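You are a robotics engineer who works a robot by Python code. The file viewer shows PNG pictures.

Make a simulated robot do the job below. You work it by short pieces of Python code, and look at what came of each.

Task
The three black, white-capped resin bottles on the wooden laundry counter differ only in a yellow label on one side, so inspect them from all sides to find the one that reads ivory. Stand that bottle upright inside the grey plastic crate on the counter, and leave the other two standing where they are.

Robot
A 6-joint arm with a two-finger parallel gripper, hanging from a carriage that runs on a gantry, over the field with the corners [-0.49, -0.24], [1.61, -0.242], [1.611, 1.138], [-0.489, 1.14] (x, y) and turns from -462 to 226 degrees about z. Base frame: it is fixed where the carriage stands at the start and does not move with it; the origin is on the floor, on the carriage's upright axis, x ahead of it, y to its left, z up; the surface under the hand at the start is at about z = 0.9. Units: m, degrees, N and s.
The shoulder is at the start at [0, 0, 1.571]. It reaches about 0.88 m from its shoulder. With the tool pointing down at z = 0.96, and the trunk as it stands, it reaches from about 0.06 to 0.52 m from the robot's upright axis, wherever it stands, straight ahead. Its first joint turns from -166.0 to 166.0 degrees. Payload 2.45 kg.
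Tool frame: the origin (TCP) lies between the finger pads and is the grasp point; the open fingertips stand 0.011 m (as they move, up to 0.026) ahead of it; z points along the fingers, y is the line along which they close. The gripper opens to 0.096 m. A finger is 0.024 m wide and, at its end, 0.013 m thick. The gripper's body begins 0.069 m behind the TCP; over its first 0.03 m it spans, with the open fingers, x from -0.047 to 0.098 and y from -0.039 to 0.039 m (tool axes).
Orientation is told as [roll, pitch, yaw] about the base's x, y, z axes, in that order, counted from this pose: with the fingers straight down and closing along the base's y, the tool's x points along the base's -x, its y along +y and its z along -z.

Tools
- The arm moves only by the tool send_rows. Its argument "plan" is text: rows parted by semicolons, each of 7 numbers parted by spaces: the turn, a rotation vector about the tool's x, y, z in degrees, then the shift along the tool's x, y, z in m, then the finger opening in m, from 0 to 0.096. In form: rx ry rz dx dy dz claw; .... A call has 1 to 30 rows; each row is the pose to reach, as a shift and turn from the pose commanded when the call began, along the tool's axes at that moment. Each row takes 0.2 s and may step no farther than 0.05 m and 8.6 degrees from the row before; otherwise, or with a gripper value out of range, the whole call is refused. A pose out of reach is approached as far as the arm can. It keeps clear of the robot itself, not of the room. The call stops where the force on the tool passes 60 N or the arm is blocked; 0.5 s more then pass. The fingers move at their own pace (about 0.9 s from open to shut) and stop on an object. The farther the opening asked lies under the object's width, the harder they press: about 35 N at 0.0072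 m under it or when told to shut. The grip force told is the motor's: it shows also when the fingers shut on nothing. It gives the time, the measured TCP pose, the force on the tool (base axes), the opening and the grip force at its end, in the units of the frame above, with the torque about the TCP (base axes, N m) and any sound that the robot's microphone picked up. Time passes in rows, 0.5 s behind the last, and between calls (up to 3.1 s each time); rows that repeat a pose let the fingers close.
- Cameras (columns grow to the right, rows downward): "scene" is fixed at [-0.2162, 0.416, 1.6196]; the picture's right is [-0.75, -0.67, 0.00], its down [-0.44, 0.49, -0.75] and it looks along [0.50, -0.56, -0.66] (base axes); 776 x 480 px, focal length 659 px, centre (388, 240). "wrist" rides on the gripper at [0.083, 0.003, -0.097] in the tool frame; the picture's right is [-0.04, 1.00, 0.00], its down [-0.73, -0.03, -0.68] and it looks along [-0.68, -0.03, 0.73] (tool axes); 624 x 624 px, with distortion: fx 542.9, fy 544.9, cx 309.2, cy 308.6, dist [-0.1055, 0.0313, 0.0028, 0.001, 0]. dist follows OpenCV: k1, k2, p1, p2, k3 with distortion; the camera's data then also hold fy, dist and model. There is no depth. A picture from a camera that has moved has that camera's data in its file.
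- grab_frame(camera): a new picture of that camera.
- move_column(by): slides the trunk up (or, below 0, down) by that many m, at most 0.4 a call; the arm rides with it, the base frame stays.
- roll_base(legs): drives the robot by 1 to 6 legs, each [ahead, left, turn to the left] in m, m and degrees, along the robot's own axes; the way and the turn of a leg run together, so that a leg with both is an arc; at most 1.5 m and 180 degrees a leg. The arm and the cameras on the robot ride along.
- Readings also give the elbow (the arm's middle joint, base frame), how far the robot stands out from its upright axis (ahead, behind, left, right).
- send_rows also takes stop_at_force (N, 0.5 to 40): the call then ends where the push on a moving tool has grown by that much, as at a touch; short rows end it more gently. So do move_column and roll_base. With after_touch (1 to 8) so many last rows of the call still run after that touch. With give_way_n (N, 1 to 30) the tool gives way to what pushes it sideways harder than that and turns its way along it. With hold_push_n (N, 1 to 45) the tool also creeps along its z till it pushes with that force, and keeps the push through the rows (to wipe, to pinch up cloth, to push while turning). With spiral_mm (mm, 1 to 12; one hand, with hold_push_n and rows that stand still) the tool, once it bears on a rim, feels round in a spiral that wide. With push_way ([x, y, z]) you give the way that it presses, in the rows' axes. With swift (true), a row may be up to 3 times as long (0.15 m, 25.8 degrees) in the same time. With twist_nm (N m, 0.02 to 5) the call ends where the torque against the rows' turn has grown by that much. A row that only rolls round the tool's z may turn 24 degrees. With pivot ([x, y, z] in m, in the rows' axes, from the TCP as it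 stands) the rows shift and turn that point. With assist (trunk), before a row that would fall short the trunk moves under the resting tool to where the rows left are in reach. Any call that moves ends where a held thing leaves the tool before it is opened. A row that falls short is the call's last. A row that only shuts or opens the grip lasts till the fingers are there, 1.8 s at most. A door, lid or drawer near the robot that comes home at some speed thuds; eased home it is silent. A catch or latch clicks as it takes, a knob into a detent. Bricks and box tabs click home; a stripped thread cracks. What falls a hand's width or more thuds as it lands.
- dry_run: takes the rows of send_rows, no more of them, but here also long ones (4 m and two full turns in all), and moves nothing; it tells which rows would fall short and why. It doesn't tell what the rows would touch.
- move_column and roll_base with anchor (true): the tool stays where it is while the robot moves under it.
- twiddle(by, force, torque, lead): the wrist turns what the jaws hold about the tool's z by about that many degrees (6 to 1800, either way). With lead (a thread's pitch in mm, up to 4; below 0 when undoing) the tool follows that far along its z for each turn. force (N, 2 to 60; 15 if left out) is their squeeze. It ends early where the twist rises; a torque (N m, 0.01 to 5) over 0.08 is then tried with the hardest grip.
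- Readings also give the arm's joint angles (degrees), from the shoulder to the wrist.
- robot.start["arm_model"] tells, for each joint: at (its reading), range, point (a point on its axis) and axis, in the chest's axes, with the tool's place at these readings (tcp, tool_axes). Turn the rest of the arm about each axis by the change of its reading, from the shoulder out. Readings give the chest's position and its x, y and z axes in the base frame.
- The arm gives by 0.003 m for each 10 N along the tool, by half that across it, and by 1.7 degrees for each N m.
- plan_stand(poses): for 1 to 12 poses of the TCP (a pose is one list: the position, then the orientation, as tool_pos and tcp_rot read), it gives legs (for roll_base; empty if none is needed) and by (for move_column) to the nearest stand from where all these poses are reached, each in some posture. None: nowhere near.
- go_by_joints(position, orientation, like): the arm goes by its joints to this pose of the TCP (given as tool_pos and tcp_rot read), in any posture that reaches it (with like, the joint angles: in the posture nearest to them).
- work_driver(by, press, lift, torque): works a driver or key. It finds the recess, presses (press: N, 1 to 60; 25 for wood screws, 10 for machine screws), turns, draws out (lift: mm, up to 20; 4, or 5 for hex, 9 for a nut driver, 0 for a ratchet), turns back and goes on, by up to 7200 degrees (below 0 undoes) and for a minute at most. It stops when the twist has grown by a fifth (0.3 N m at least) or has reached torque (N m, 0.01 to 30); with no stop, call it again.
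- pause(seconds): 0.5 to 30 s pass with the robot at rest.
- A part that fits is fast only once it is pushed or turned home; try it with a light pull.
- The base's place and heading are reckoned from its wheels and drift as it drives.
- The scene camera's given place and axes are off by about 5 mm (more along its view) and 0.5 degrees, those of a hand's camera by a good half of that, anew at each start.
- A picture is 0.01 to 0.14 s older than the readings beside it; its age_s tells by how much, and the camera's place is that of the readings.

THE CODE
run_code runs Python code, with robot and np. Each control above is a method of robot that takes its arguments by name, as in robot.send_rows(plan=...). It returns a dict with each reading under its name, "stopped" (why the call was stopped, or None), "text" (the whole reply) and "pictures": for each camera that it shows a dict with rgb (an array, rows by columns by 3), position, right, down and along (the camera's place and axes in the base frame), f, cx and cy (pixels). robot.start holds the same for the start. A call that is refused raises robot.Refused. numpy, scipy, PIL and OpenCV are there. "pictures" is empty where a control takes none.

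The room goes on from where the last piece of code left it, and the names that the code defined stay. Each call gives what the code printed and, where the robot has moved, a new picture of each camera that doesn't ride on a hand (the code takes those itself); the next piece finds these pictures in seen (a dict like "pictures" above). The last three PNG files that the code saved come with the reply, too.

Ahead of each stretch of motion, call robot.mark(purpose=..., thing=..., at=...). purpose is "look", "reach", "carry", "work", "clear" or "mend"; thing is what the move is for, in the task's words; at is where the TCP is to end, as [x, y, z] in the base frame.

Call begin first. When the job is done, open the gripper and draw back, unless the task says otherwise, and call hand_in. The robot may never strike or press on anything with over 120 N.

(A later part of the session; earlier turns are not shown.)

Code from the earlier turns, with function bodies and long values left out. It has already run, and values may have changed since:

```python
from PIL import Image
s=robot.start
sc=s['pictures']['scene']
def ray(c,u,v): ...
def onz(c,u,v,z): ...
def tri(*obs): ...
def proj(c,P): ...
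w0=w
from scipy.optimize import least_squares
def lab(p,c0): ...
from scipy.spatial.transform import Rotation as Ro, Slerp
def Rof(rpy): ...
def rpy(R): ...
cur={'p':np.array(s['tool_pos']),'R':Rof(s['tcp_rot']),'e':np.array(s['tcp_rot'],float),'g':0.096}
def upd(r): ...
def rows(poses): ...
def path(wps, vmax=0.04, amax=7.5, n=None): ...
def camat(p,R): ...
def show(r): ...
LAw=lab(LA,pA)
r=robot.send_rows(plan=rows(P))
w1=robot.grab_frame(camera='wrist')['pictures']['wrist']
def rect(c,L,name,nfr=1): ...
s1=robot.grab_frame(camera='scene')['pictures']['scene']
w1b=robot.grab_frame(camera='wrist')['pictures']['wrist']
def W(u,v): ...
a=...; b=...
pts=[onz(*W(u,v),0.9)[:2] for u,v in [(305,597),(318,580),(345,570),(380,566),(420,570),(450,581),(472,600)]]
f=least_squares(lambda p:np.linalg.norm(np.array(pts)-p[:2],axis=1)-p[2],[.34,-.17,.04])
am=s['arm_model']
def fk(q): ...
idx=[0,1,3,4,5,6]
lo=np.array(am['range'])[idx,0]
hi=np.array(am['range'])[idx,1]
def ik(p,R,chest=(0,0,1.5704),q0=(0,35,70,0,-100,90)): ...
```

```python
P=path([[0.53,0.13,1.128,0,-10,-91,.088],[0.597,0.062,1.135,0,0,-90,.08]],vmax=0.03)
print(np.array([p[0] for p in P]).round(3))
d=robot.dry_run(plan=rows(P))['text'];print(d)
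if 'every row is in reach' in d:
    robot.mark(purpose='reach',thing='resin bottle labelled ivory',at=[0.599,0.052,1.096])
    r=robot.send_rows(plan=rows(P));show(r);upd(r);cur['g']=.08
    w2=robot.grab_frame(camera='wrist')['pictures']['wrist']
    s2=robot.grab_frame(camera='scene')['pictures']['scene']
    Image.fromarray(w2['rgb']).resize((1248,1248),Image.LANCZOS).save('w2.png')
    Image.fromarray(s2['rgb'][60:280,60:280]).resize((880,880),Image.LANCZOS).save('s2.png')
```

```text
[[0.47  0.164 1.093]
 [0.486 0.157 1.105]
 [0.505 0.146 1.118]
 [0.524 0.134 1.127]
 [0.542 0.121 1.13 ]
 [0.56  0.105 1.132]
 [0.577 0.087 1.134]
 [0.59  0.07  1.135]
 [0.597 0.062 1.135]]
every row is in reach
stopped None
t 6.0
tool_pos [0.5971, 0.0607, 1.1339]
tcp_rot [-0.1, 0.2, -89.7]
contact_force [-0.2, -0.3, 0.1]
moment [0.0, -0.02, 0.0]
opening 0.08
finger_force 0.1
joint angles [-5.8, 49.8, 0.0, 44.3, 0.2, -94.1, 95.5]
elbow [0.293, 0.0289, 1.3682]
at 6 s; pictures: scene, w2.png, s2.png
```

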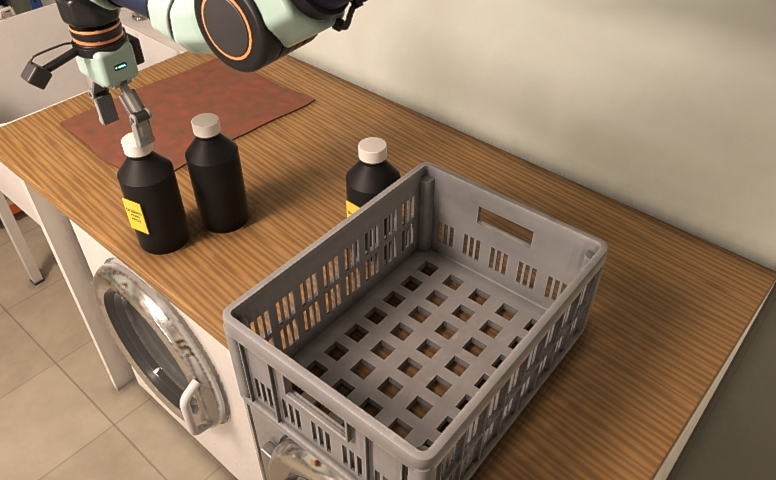

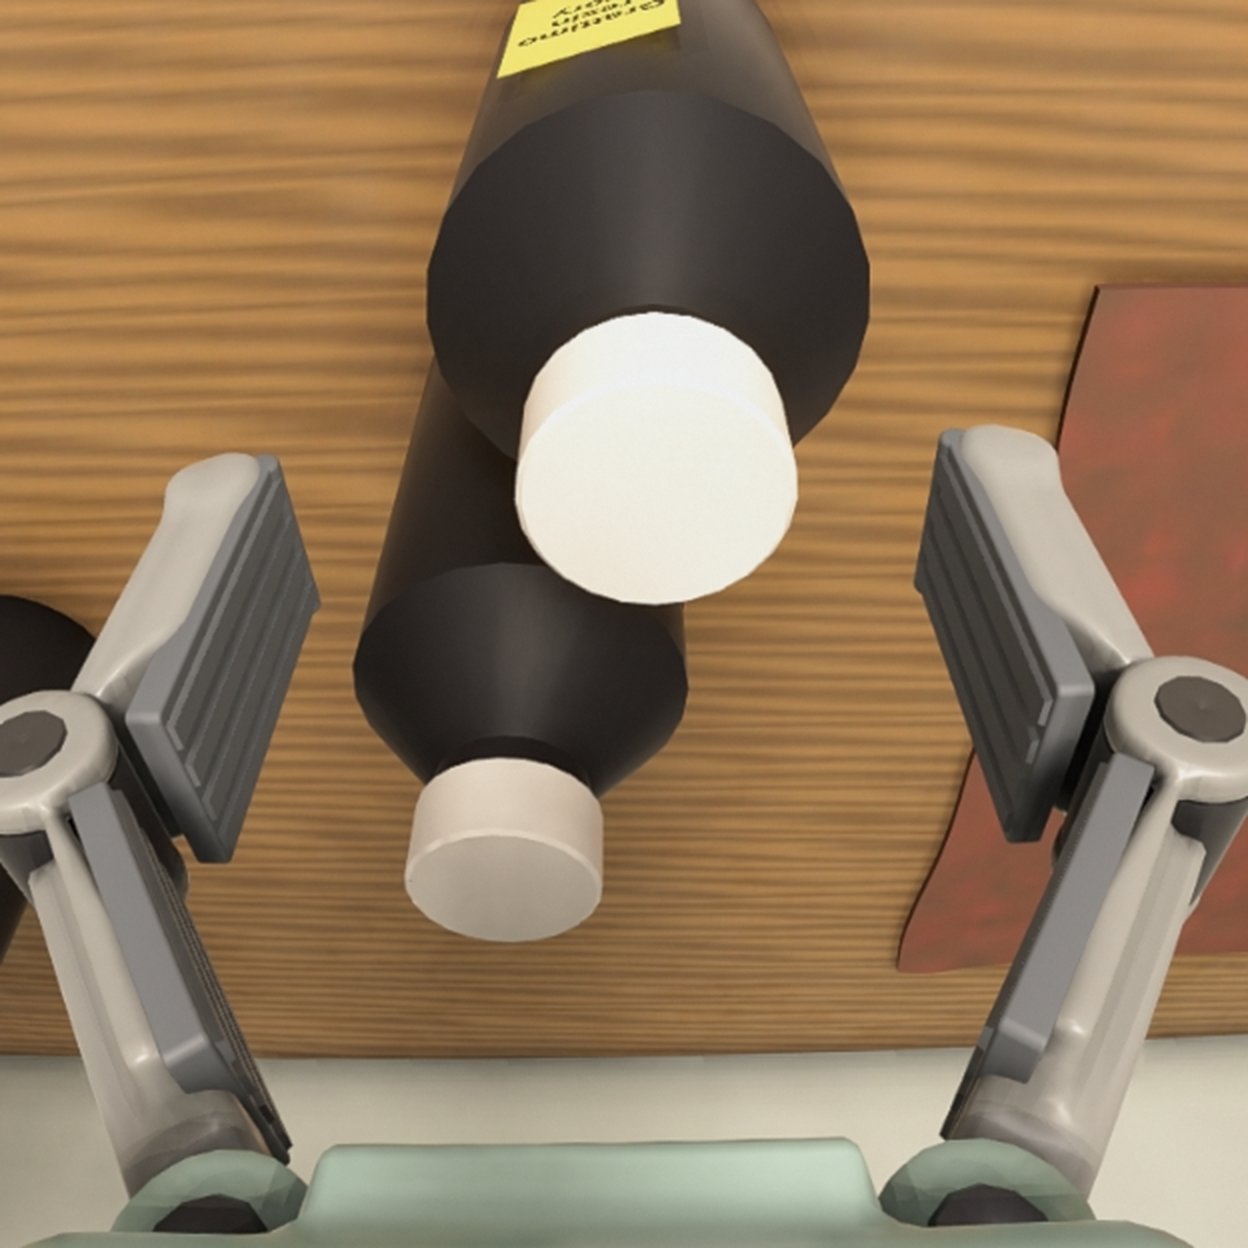

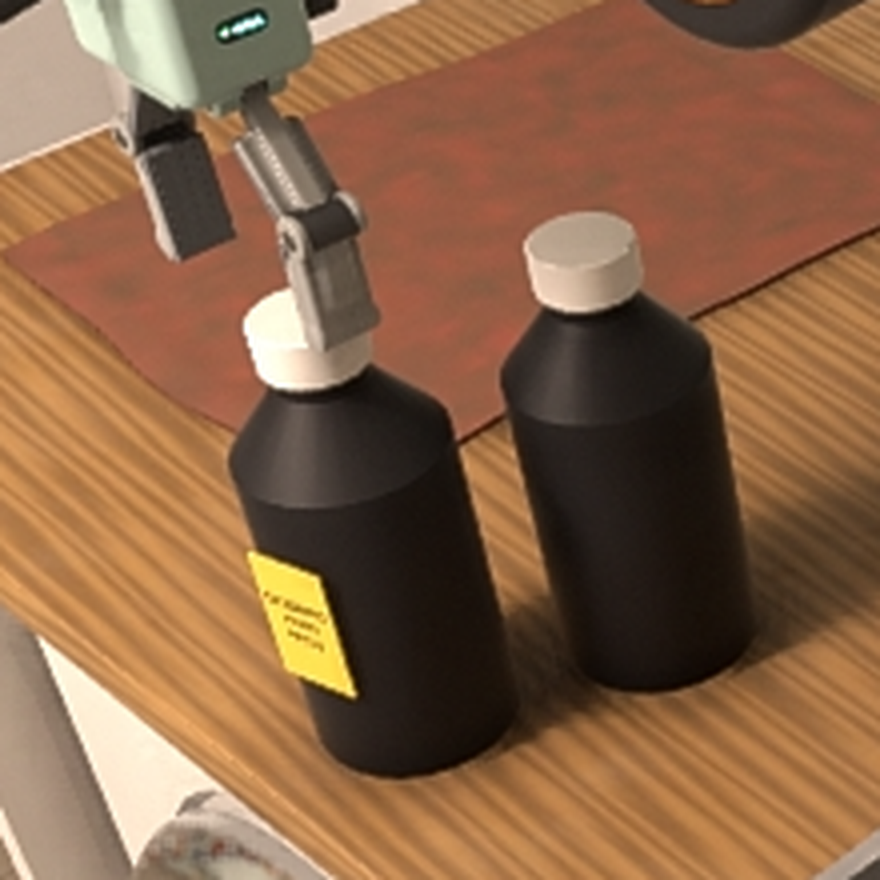

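```python
def W2(u,v):return (w2,u/2-.25,v/2-.25)
print('B cap',tri(W2(504,886),(w0,304,347)),tri(W2(504,886),W(1050,968)),tri(W2(504,886),(s2,60+581/4-.375,60+241/4-.375)))
print('A cap',tri(W2(656,492),(s2,60+303/4-.375,60+320/4-.375)))
for z in (1.098,1.101,1.104):
    pts=np.array([onz(*W2(u,v),z)[:2] for u,v in [(515,490),(530,545),(580,588),(655,604),(730,585),(780,538),(798,480),(660,384)]])
    f=least_squares(lambda p:np.linalg.norm(pts-p[:2],axis=1)-p[2],[.6,.05,.02]);print(z,f.x,f.fun.round(4))
    c=f.x
# cap lower edge, nearest point
o,d=ray(*W2(655,312));t=(0.052+0.021-o[1])/d[1];print('cap bottom',o+t*d)
# finger tips
for uv in [(277,460),(320,603),(942,435),(916,583)]:
    o,d=ray(*W2(*uv));xx=cur['p'][0]+(-.04 if uv[0]<600 else .04);print(uv,o+d*(xx-o[0])/d[0]-cur['p'])
```

```text
B cap (array([ 0.56840363, -0.05250298,  1.10089258]), [np.float64(0.0003755052522313506), np.float64(0.0003755052522313957)]) (array([ 0.56886435, -0.05158979,  1.10040584]), [np.float64(0.0008572731399252108), np.float64(0.0008572731399254281)]) (array([ 0.56810507, -0.04831032,  1.10037703]), [np.float64(0.0024909565864663077), np.float64(0.0024909565864663615)])
A cap (array([0.60142348, 0.049596  , 1.0975754 ]), [np.float64(0.002523937331928153), np.float64(0.0025239373319283103)])
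1.098 [0.60132562 0.04493458 0.02090606] [ 0.0003  0.0002 -0.     -0.0002 -0.0002 -0.0001  0.0007 -0.0006]
1.101 [0.60128422 0.04716508 0.020432  ] [ 0.0003  0.0002 -0.     -0.0002 -0.0002 -0.0001  0.0007 -0.0005]
1.104 [0.60124282 0.04939559 0.01995794] [ 0.0003  0.0002 -0.     -0.0002 -0.0002 -0.0001  0.0007 -0.0005]
cap bottom [0.60180024 0.073      1.09162454]
(277, 460) [-0.04        0.01307267 -0.0074545 ]
(320, 603) [-0.04       -0.00976949 -0.00806022]
(942, 435) [ 0.04        0.00713135 -0.01778102]
(916, 583) [ 0.04       -0.01651411 -0.01687414]
at 6 s; pictures: none, as the robot has not moved
```

```python
G=[0.6025,0.0485,1.099]
P=path([[*G,0,0,-90,.068]],vmax=0.015)
P=P+[(P[-1][0],P[-1][1],.068),(P[-1][0],P[-1][1],0.028)]
d=robot.dry_run(plan=rows(P))['text'];print(len(P),d)
if 'every row is in reach' in d:
    robot.mark(purpose='reach',thing='resin bottle labelled ivory',at=G)
    r=robot.send_rows(plan=rows(P));show(r);upd(r);cur['g']=.028
    w3=robot.grab_frame(camera='wrist')['pictures']['wrist']
    s3=robot.grab_frame(camera='scene')['pictures']['scene']
    Image.fromarray(w3['rgb']).save('w2.png')
    Image.fromarray(s3['rgb'][60:280,60:280]).resize((880,880),Image.LANCZOS).save('s2.png')
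```

```text
7 every row is in reach
stopped None
t 7.9
tool_pos [0.6017, 0.0481, 1.1009]
tcp_rot [0.0, -0.3, -90.2]
contact_force [1.3, 0.0, 0.3]
moment [0.0, -0.05, 0.0]
opening 0.0414
finger_force 34.6
joint angles [-4.6, 52.7, 0.0, 32.0, -0.2, -84.7, 94.9]
elbow [0.3035, 0.0254, 1.3873]
at 8 s; pictures: scene, w2.png, s2.png
```

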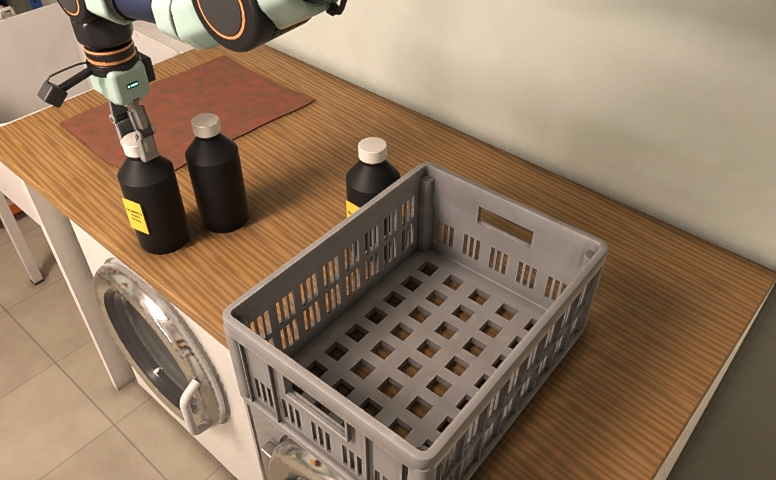

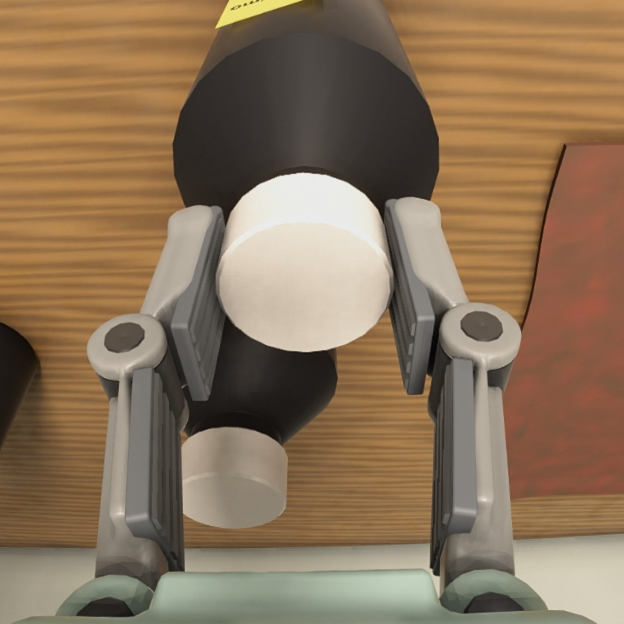

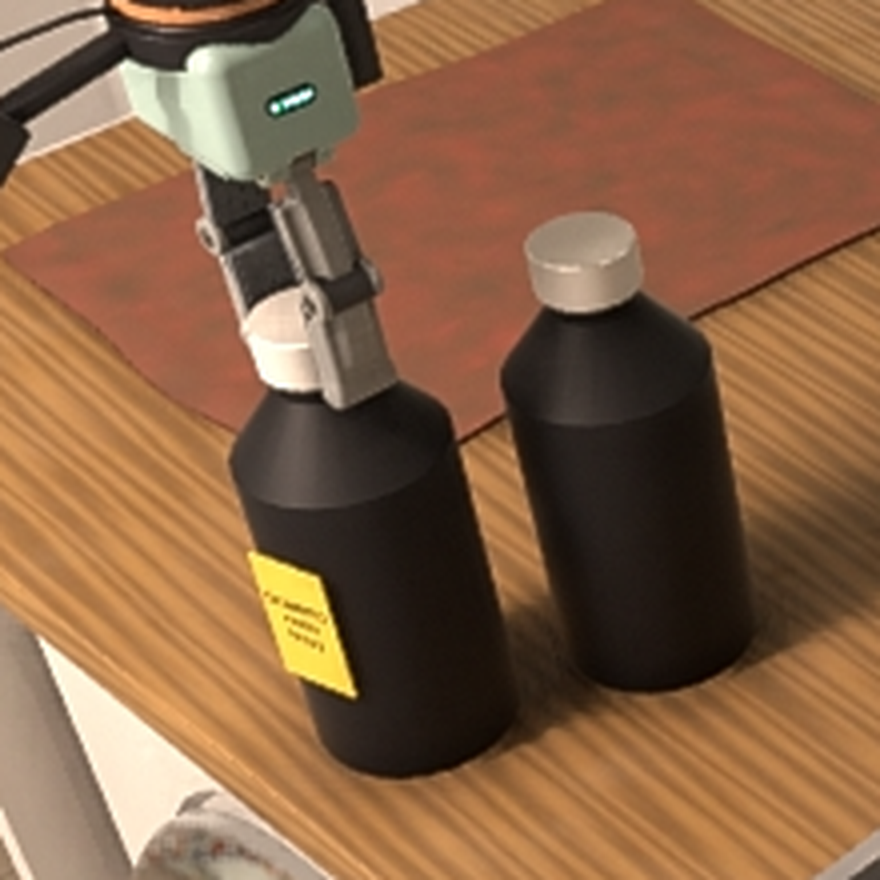

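```python
P=path([[0.604,0.048,1.19,0,0,-90,.028],[0.628,0.048,1.305,0,0,-90,.028]],vmax=0.03)
print([ik(p,R)[1] for p,R,g in P])
d=robot.dry_run(plan=rows(P))['text'];print(len(P),d)
if 'every row is in reach' in d:
    robot.mark(purpose='carry',thing='resin bottle labelled ivory',at=[0.628,0.048,1.305])
    r=robot.send_rows(plan=rows(P));print(r['text']);upd(r)
    w4=robot.grab_frame(camera='wrist')['pictures']['wrist']
    Image.fromarray(w4['rgb']).save('w2.png')
```

```text
[np.float64(0.0), np.float64(0.0), np.float64(0.0), np.float64(0.0), np.float64(0.0), np.float64(0.0), np.float64(0.0), np.float64(0.0), np.float64(0.0)]
9 every row is in reach
t: 10.2
tool_pos: [0.6259, 0.0476, 1.3026]
tcp_rot: [-0.2, 0.4, -89.8]
contact_force: [-0.6, 0.5, -11.4]
moment: [-0.04, 0.04, -0.03]
opening: 0.0414
finger_force: 34.5
joint angles: [-4.2, 63.3, 0.0, 48.5, 0.3, -111.8, 94.0]
elbow: [0.333, 0.0247, 1.4458]
joints allow a turn about the tool's z of: [70.0, -260.0]
trunk travel left (down, up): [-0.525, 0.077]
robot x, y, heading: [-0.0002, -0.002, 0.3]
stands out: [0.667, 0.094, 0.154, 0.122]
chest position: [-0.0002, -0.0006, 1.5704]
chest axes: [[1.0, 0.0, -0.0009], [0.0, 1.0, 0.0], [0.0009, 0.0, 1.0]]
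at 10 s; pictures: scene, w2.png
```

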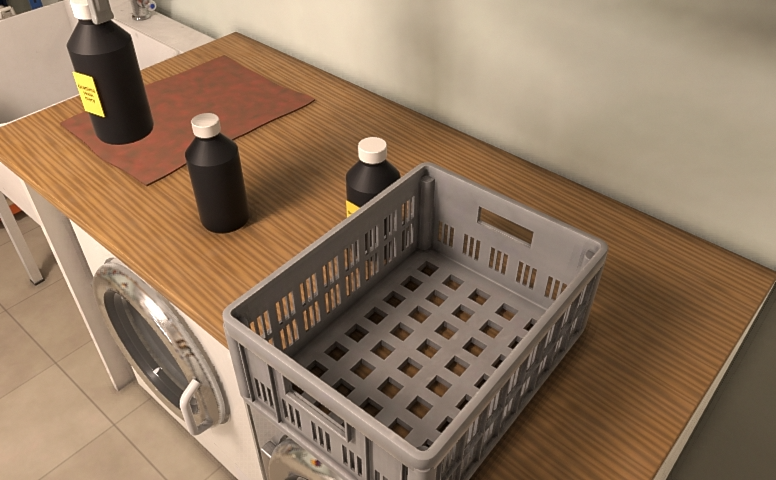

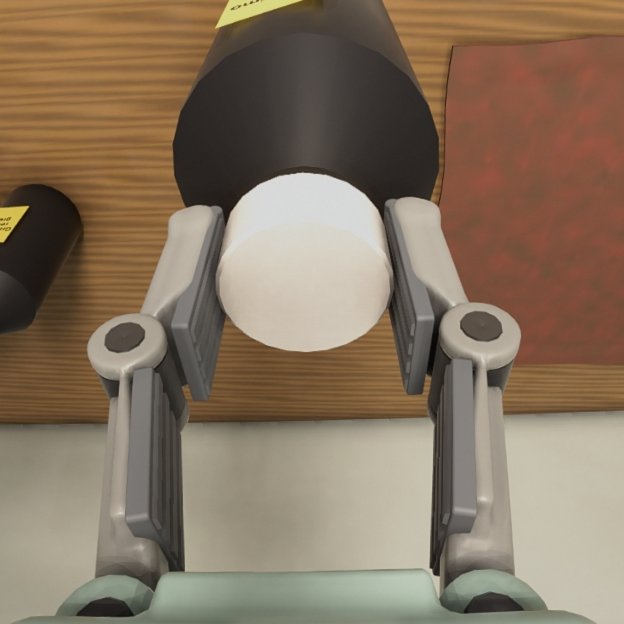

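```python
robot.mark(purpose='carry',thing='resin bottle labelled ivory, to the grey crate',at=[0.156,-0.005,1.303])
r=robot.roll_base(legs=[[-0.47,-0.05,0]]);print(r['text']);upd(r)
w5=robot.grab_frame(camera='wrist')['pictures']['wrist']
Image.fromarray(w5['rgb']).save('w2.png')
```

```text
t: 13.1
tool_pos: [0.1535, -0.0034, 1.3019]
tcp_rot: [-0.1, 0.4, -89.9]
contact_force: [0.9, -0.7, -10.9]
moment: [-0.04, 0.02, -0.01]
opening: 0.0414
finger_force: 34.9
joint angles: [-4.2, 63.5, 0.0, 48.3, 0.3, -111.7, 94.0]
elbow: [-0.1429, -0.0223, 1.4463]
trunk travel left (down, up): [-0.525, 0.077]
robot x, y, heading: [-0.4716, -0.0464, 0.0]
stands out: [0.667, 0.094, 0.154, 0.122]
chest position: [-0.4727, -0.0482, 1.5719]
chest axes: [[1.0, -0.0015, -0.0007], [0.0015, 1.0, 0.0], [0.0007, 0.0, 1.0]]
at 13 s; pictures: scene, w2.png
```

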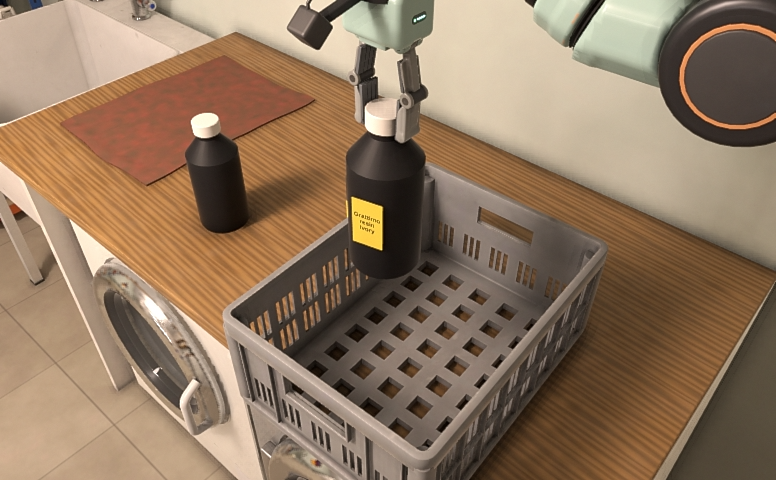

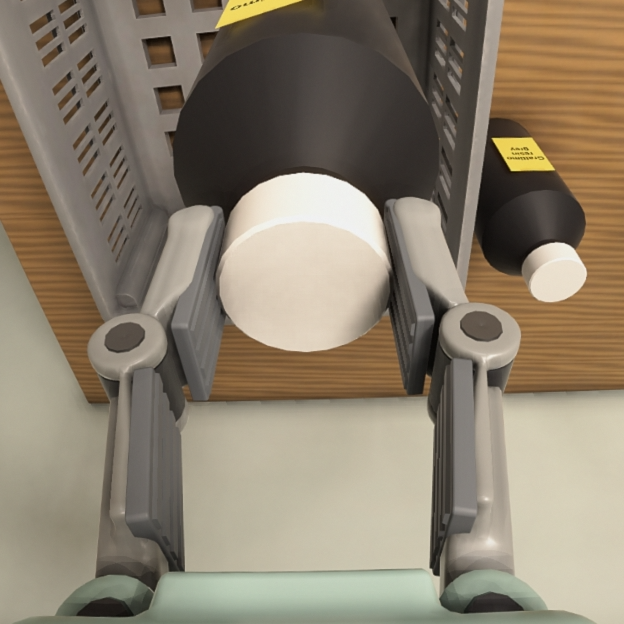

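```python
pf,e=tri((sc,200+1002/3-.33,140+561/3-.33),(w5,170,98));print('floor',pf,e)
zf=float(np.clip(pf[2],0.912,0.935))
ztouch=1.101+(zf-0.908);print(ztouch)
P=path([[0.135,-0.005,1.23,0,0,-90,.028],[0.122,-0.006,ztouch+0.014,0,0,-90,.028]],vmax=0.03)
d=robot.dry_run(plan=rows(P))['text'];print(len(P),d)
if 'every row is in reach' in d:
    robot.mark(purpose='carry',thing='resin bottle labelled ivory, onto the crate floor',at=[0.122,-0.006,round(ztouch,3)])
    r=robot.send_rows(plan=rows(P));show(r);upd(r)
    if r['stopped'] is None and r['contact_force'][2]<-8:
        P=[(cur['p']-[0,0,0.004*i],cur['R'],.028) for i in range(1,9)]
        r=robot.send_rows(plan=rows(P),stop_at_force=7);print(r['text']);upd(r)
    w6=robot.grab_frame(camera='wrist')['pictures']['wrist']
    Image.fromarray(w6['rgb']).save('w2.png')
```

```text
floor [ 0.0256336  -0.0957552   0.98384341] [np.float64(0.0243390675253792), np.float64(0.02433906752537938)]
1.1280000000000001
8 every row is in reach
stopped None
t 15.2
tool_pos [0.1214, -0.0043, 1.1415]
tcp_rot [-0.2, 0.0, -89.9]
contact_force [-0.7, -0.8, -11.3]
moment [0.0, 0.04, 0.0]
opening 0.0414
finger_force 34.8
joint angles [-4.3, 49.1, 0.0, 47.0, 0.0, -96.4, 94.0]
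elbow [-0.1847, -0.0258, 1.3654]
t: 17.2
tool_pos: [0.1219, -0.0055, 1.1112]
tcp_rot: [-0.2, 0.0, -89.9]
contact_force: [-1.0, -0.2, -6.6]
moment: [-0.04, 0.09, 0.03]
opening: 0.0414
finger_force: 34.8
joint angles: [-4.2, 50.3, 0.0, 39.3, 0.0, -89.7, 93.9]
elbow: [-0.1816, -0.025, 1.376]
joints allow a turn about the tool's z of: [70.0, -260.0]
trunk travel left (down, up): [-0.525, 0.077]
robot x, y, heading: [-0.4764, -0.0497, 0.2]
stands out: [0.637, 0.094, 0.152, 0.122]
chest position: [-0.4732, -0.0482, 1.572]
chest axes: [[1.0, -0.0015, -0.0006], [0.0015, 1.0, 0.0], [0.0006, 0.0, 1.0]]
at 17 s; pictures: scene, w2.png
```

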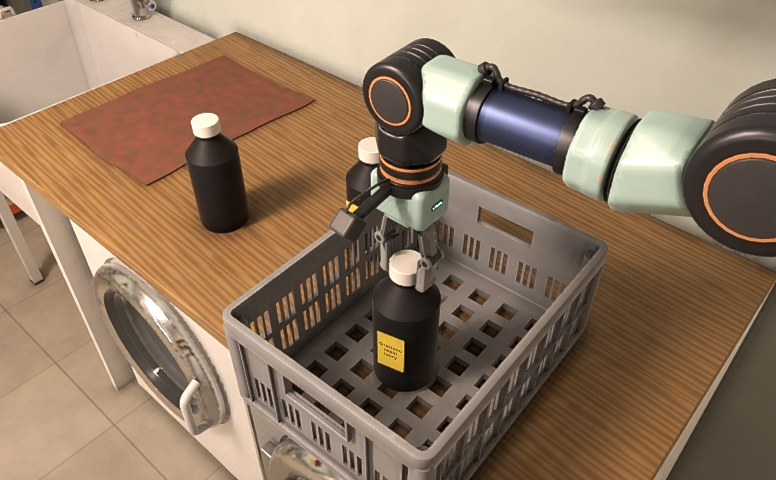

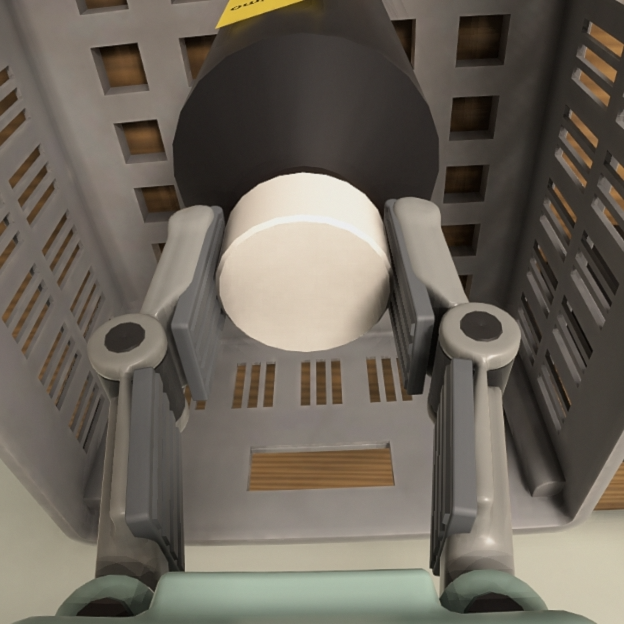

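```python
P=[(cur['p']-[0,0,0.0022],cur['R'],.028)]
r=robot.send_rows(plan=rows(P));show(r);upd(r)
if r['contact_force'][2]>-4:
    p0=cur['p'].copy()
    robot.mark(purpose='clear',thing='resin bottle labelled ivory',at=[round(p0[0]+.008,3),round(p0[1],3),1.24])
    cur['g']=.08
    P=[(p0,cur['R'],.08)]+path([[p0[0],p0[1],1.16,0,0,-90,.09],[p0[0]+.008,p0[1],1.24,0,0,-90,.096]],vmax=0.03)
    d=robot.dry_run(plan=rows(P))['text'];print(len(P),d)
    if 'every row is in reach' in d:
        r=robot.send_rows(plan=rows(P));print(r['text']);upd(r)
w7=robot.grab_frame(camera='wrist')['pictures']['wrist']
Image.fromarray(w7['rgb']).save('w2.png')
s7=robot.grab_frame(camera='scene')['pictures']['scene']
Image.fromarray(s7['rgb'][100:420,170:490]).resize((960,960),Image.LANCZOS).save('s2.png')
```

```text
stopped None
t 17.6
tool_pos [0.1222, -0.0058, 1.1112]
tcp_rot [-0.3, 0.1, -89.9]
contact_force [-2.3, 0.8, -0.2]
moment [-0.01, 0.14, 0.0]
opening 0.0414
finger_force 35.0
joint angles [-4.2, 50.4, 0.0, 39.0, 0.1, -89.7, 93.9]
elbow [-0.1766, -0.0275, 1.3753]
8 every row is in reach
t: 21.0
tool_pos: [0.1313, -0.007, 1.237]
tcp_rot: [0.6, -0.1, -89.7]
contact_force: [-0.7, -0.8, -0.2]
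moment: [-0.01, -0.02, 0.01]
opening: 0.0958
finger_force: 0.1
joint angles: [-4.2, 53.3, 0.0, 56.9, -0.3, -109.6, 93.8]
elbow: [-0.1698, -0.0275, 1.388]
joints allow a turn about the tool's z of: [70.0, -260.0]
trunk travel left (down, up): [-0.525, 0.077]
robot x, y, heading: [-0.4763, -0.0497, 0.2]
stands out: [0.673, 0.094, 0.152, 0.122]
chest position: [-0.4728, -0.0482, 1.5719]
chest axes: [[1.0, -0.0015, 0.0], [0.0015, 1.0, 0.0], [0.0, 0.0, 1.0]]
at 21 s; pictures: scene, w2.png, s2.png
```

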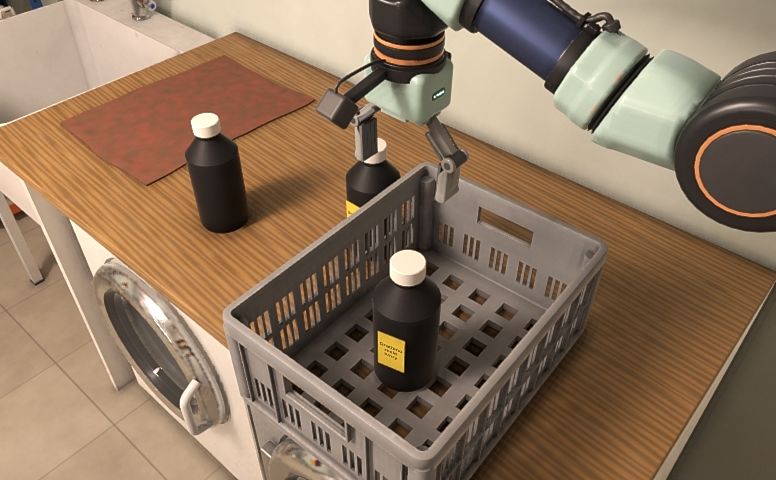

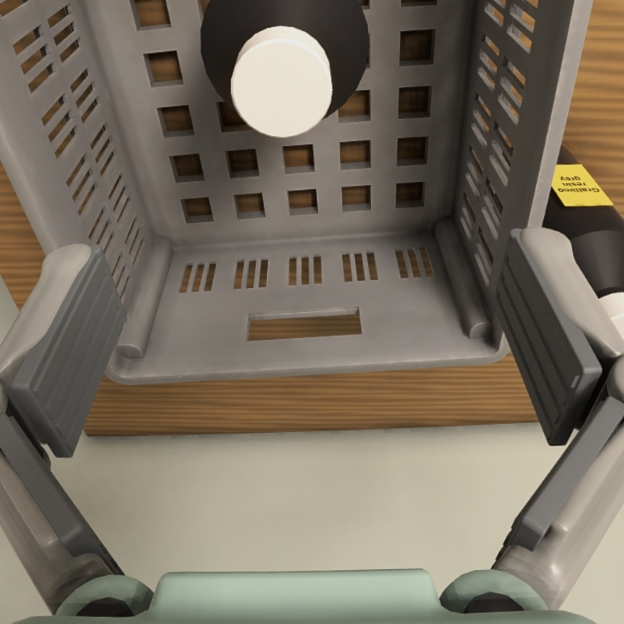

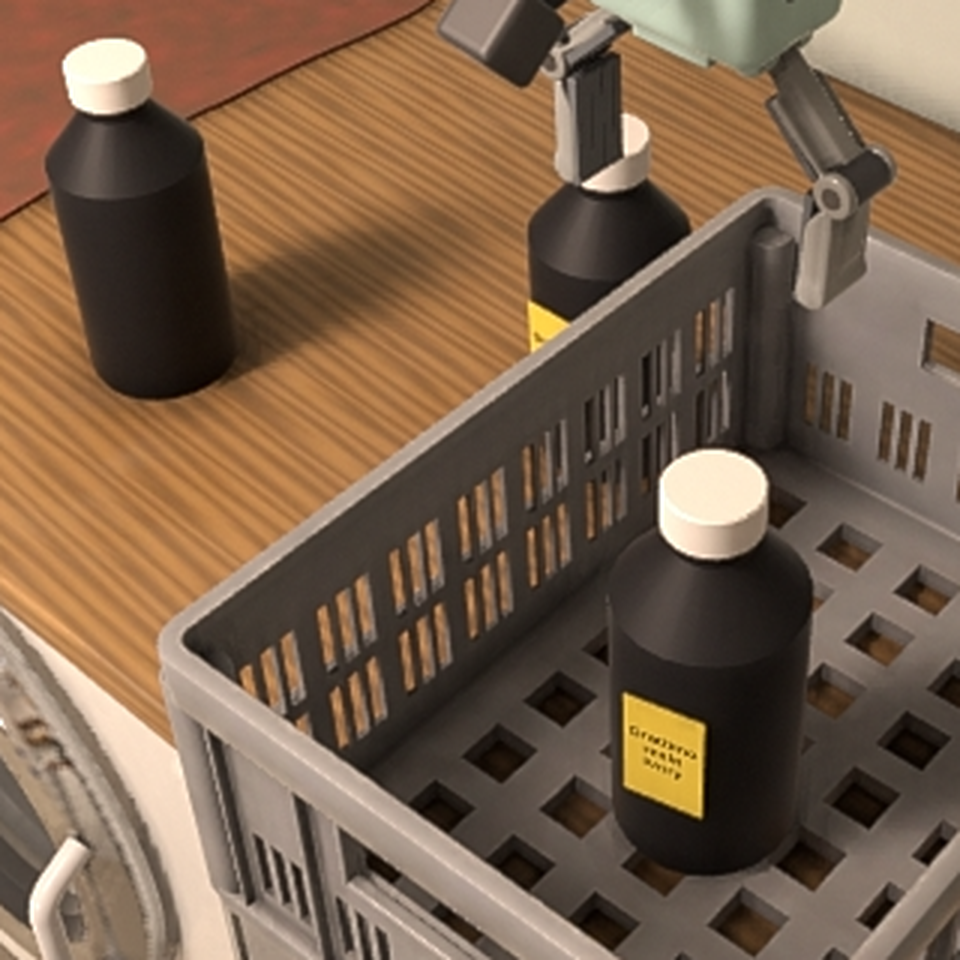

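Request:
hand_in()

```text
Handed in.
```

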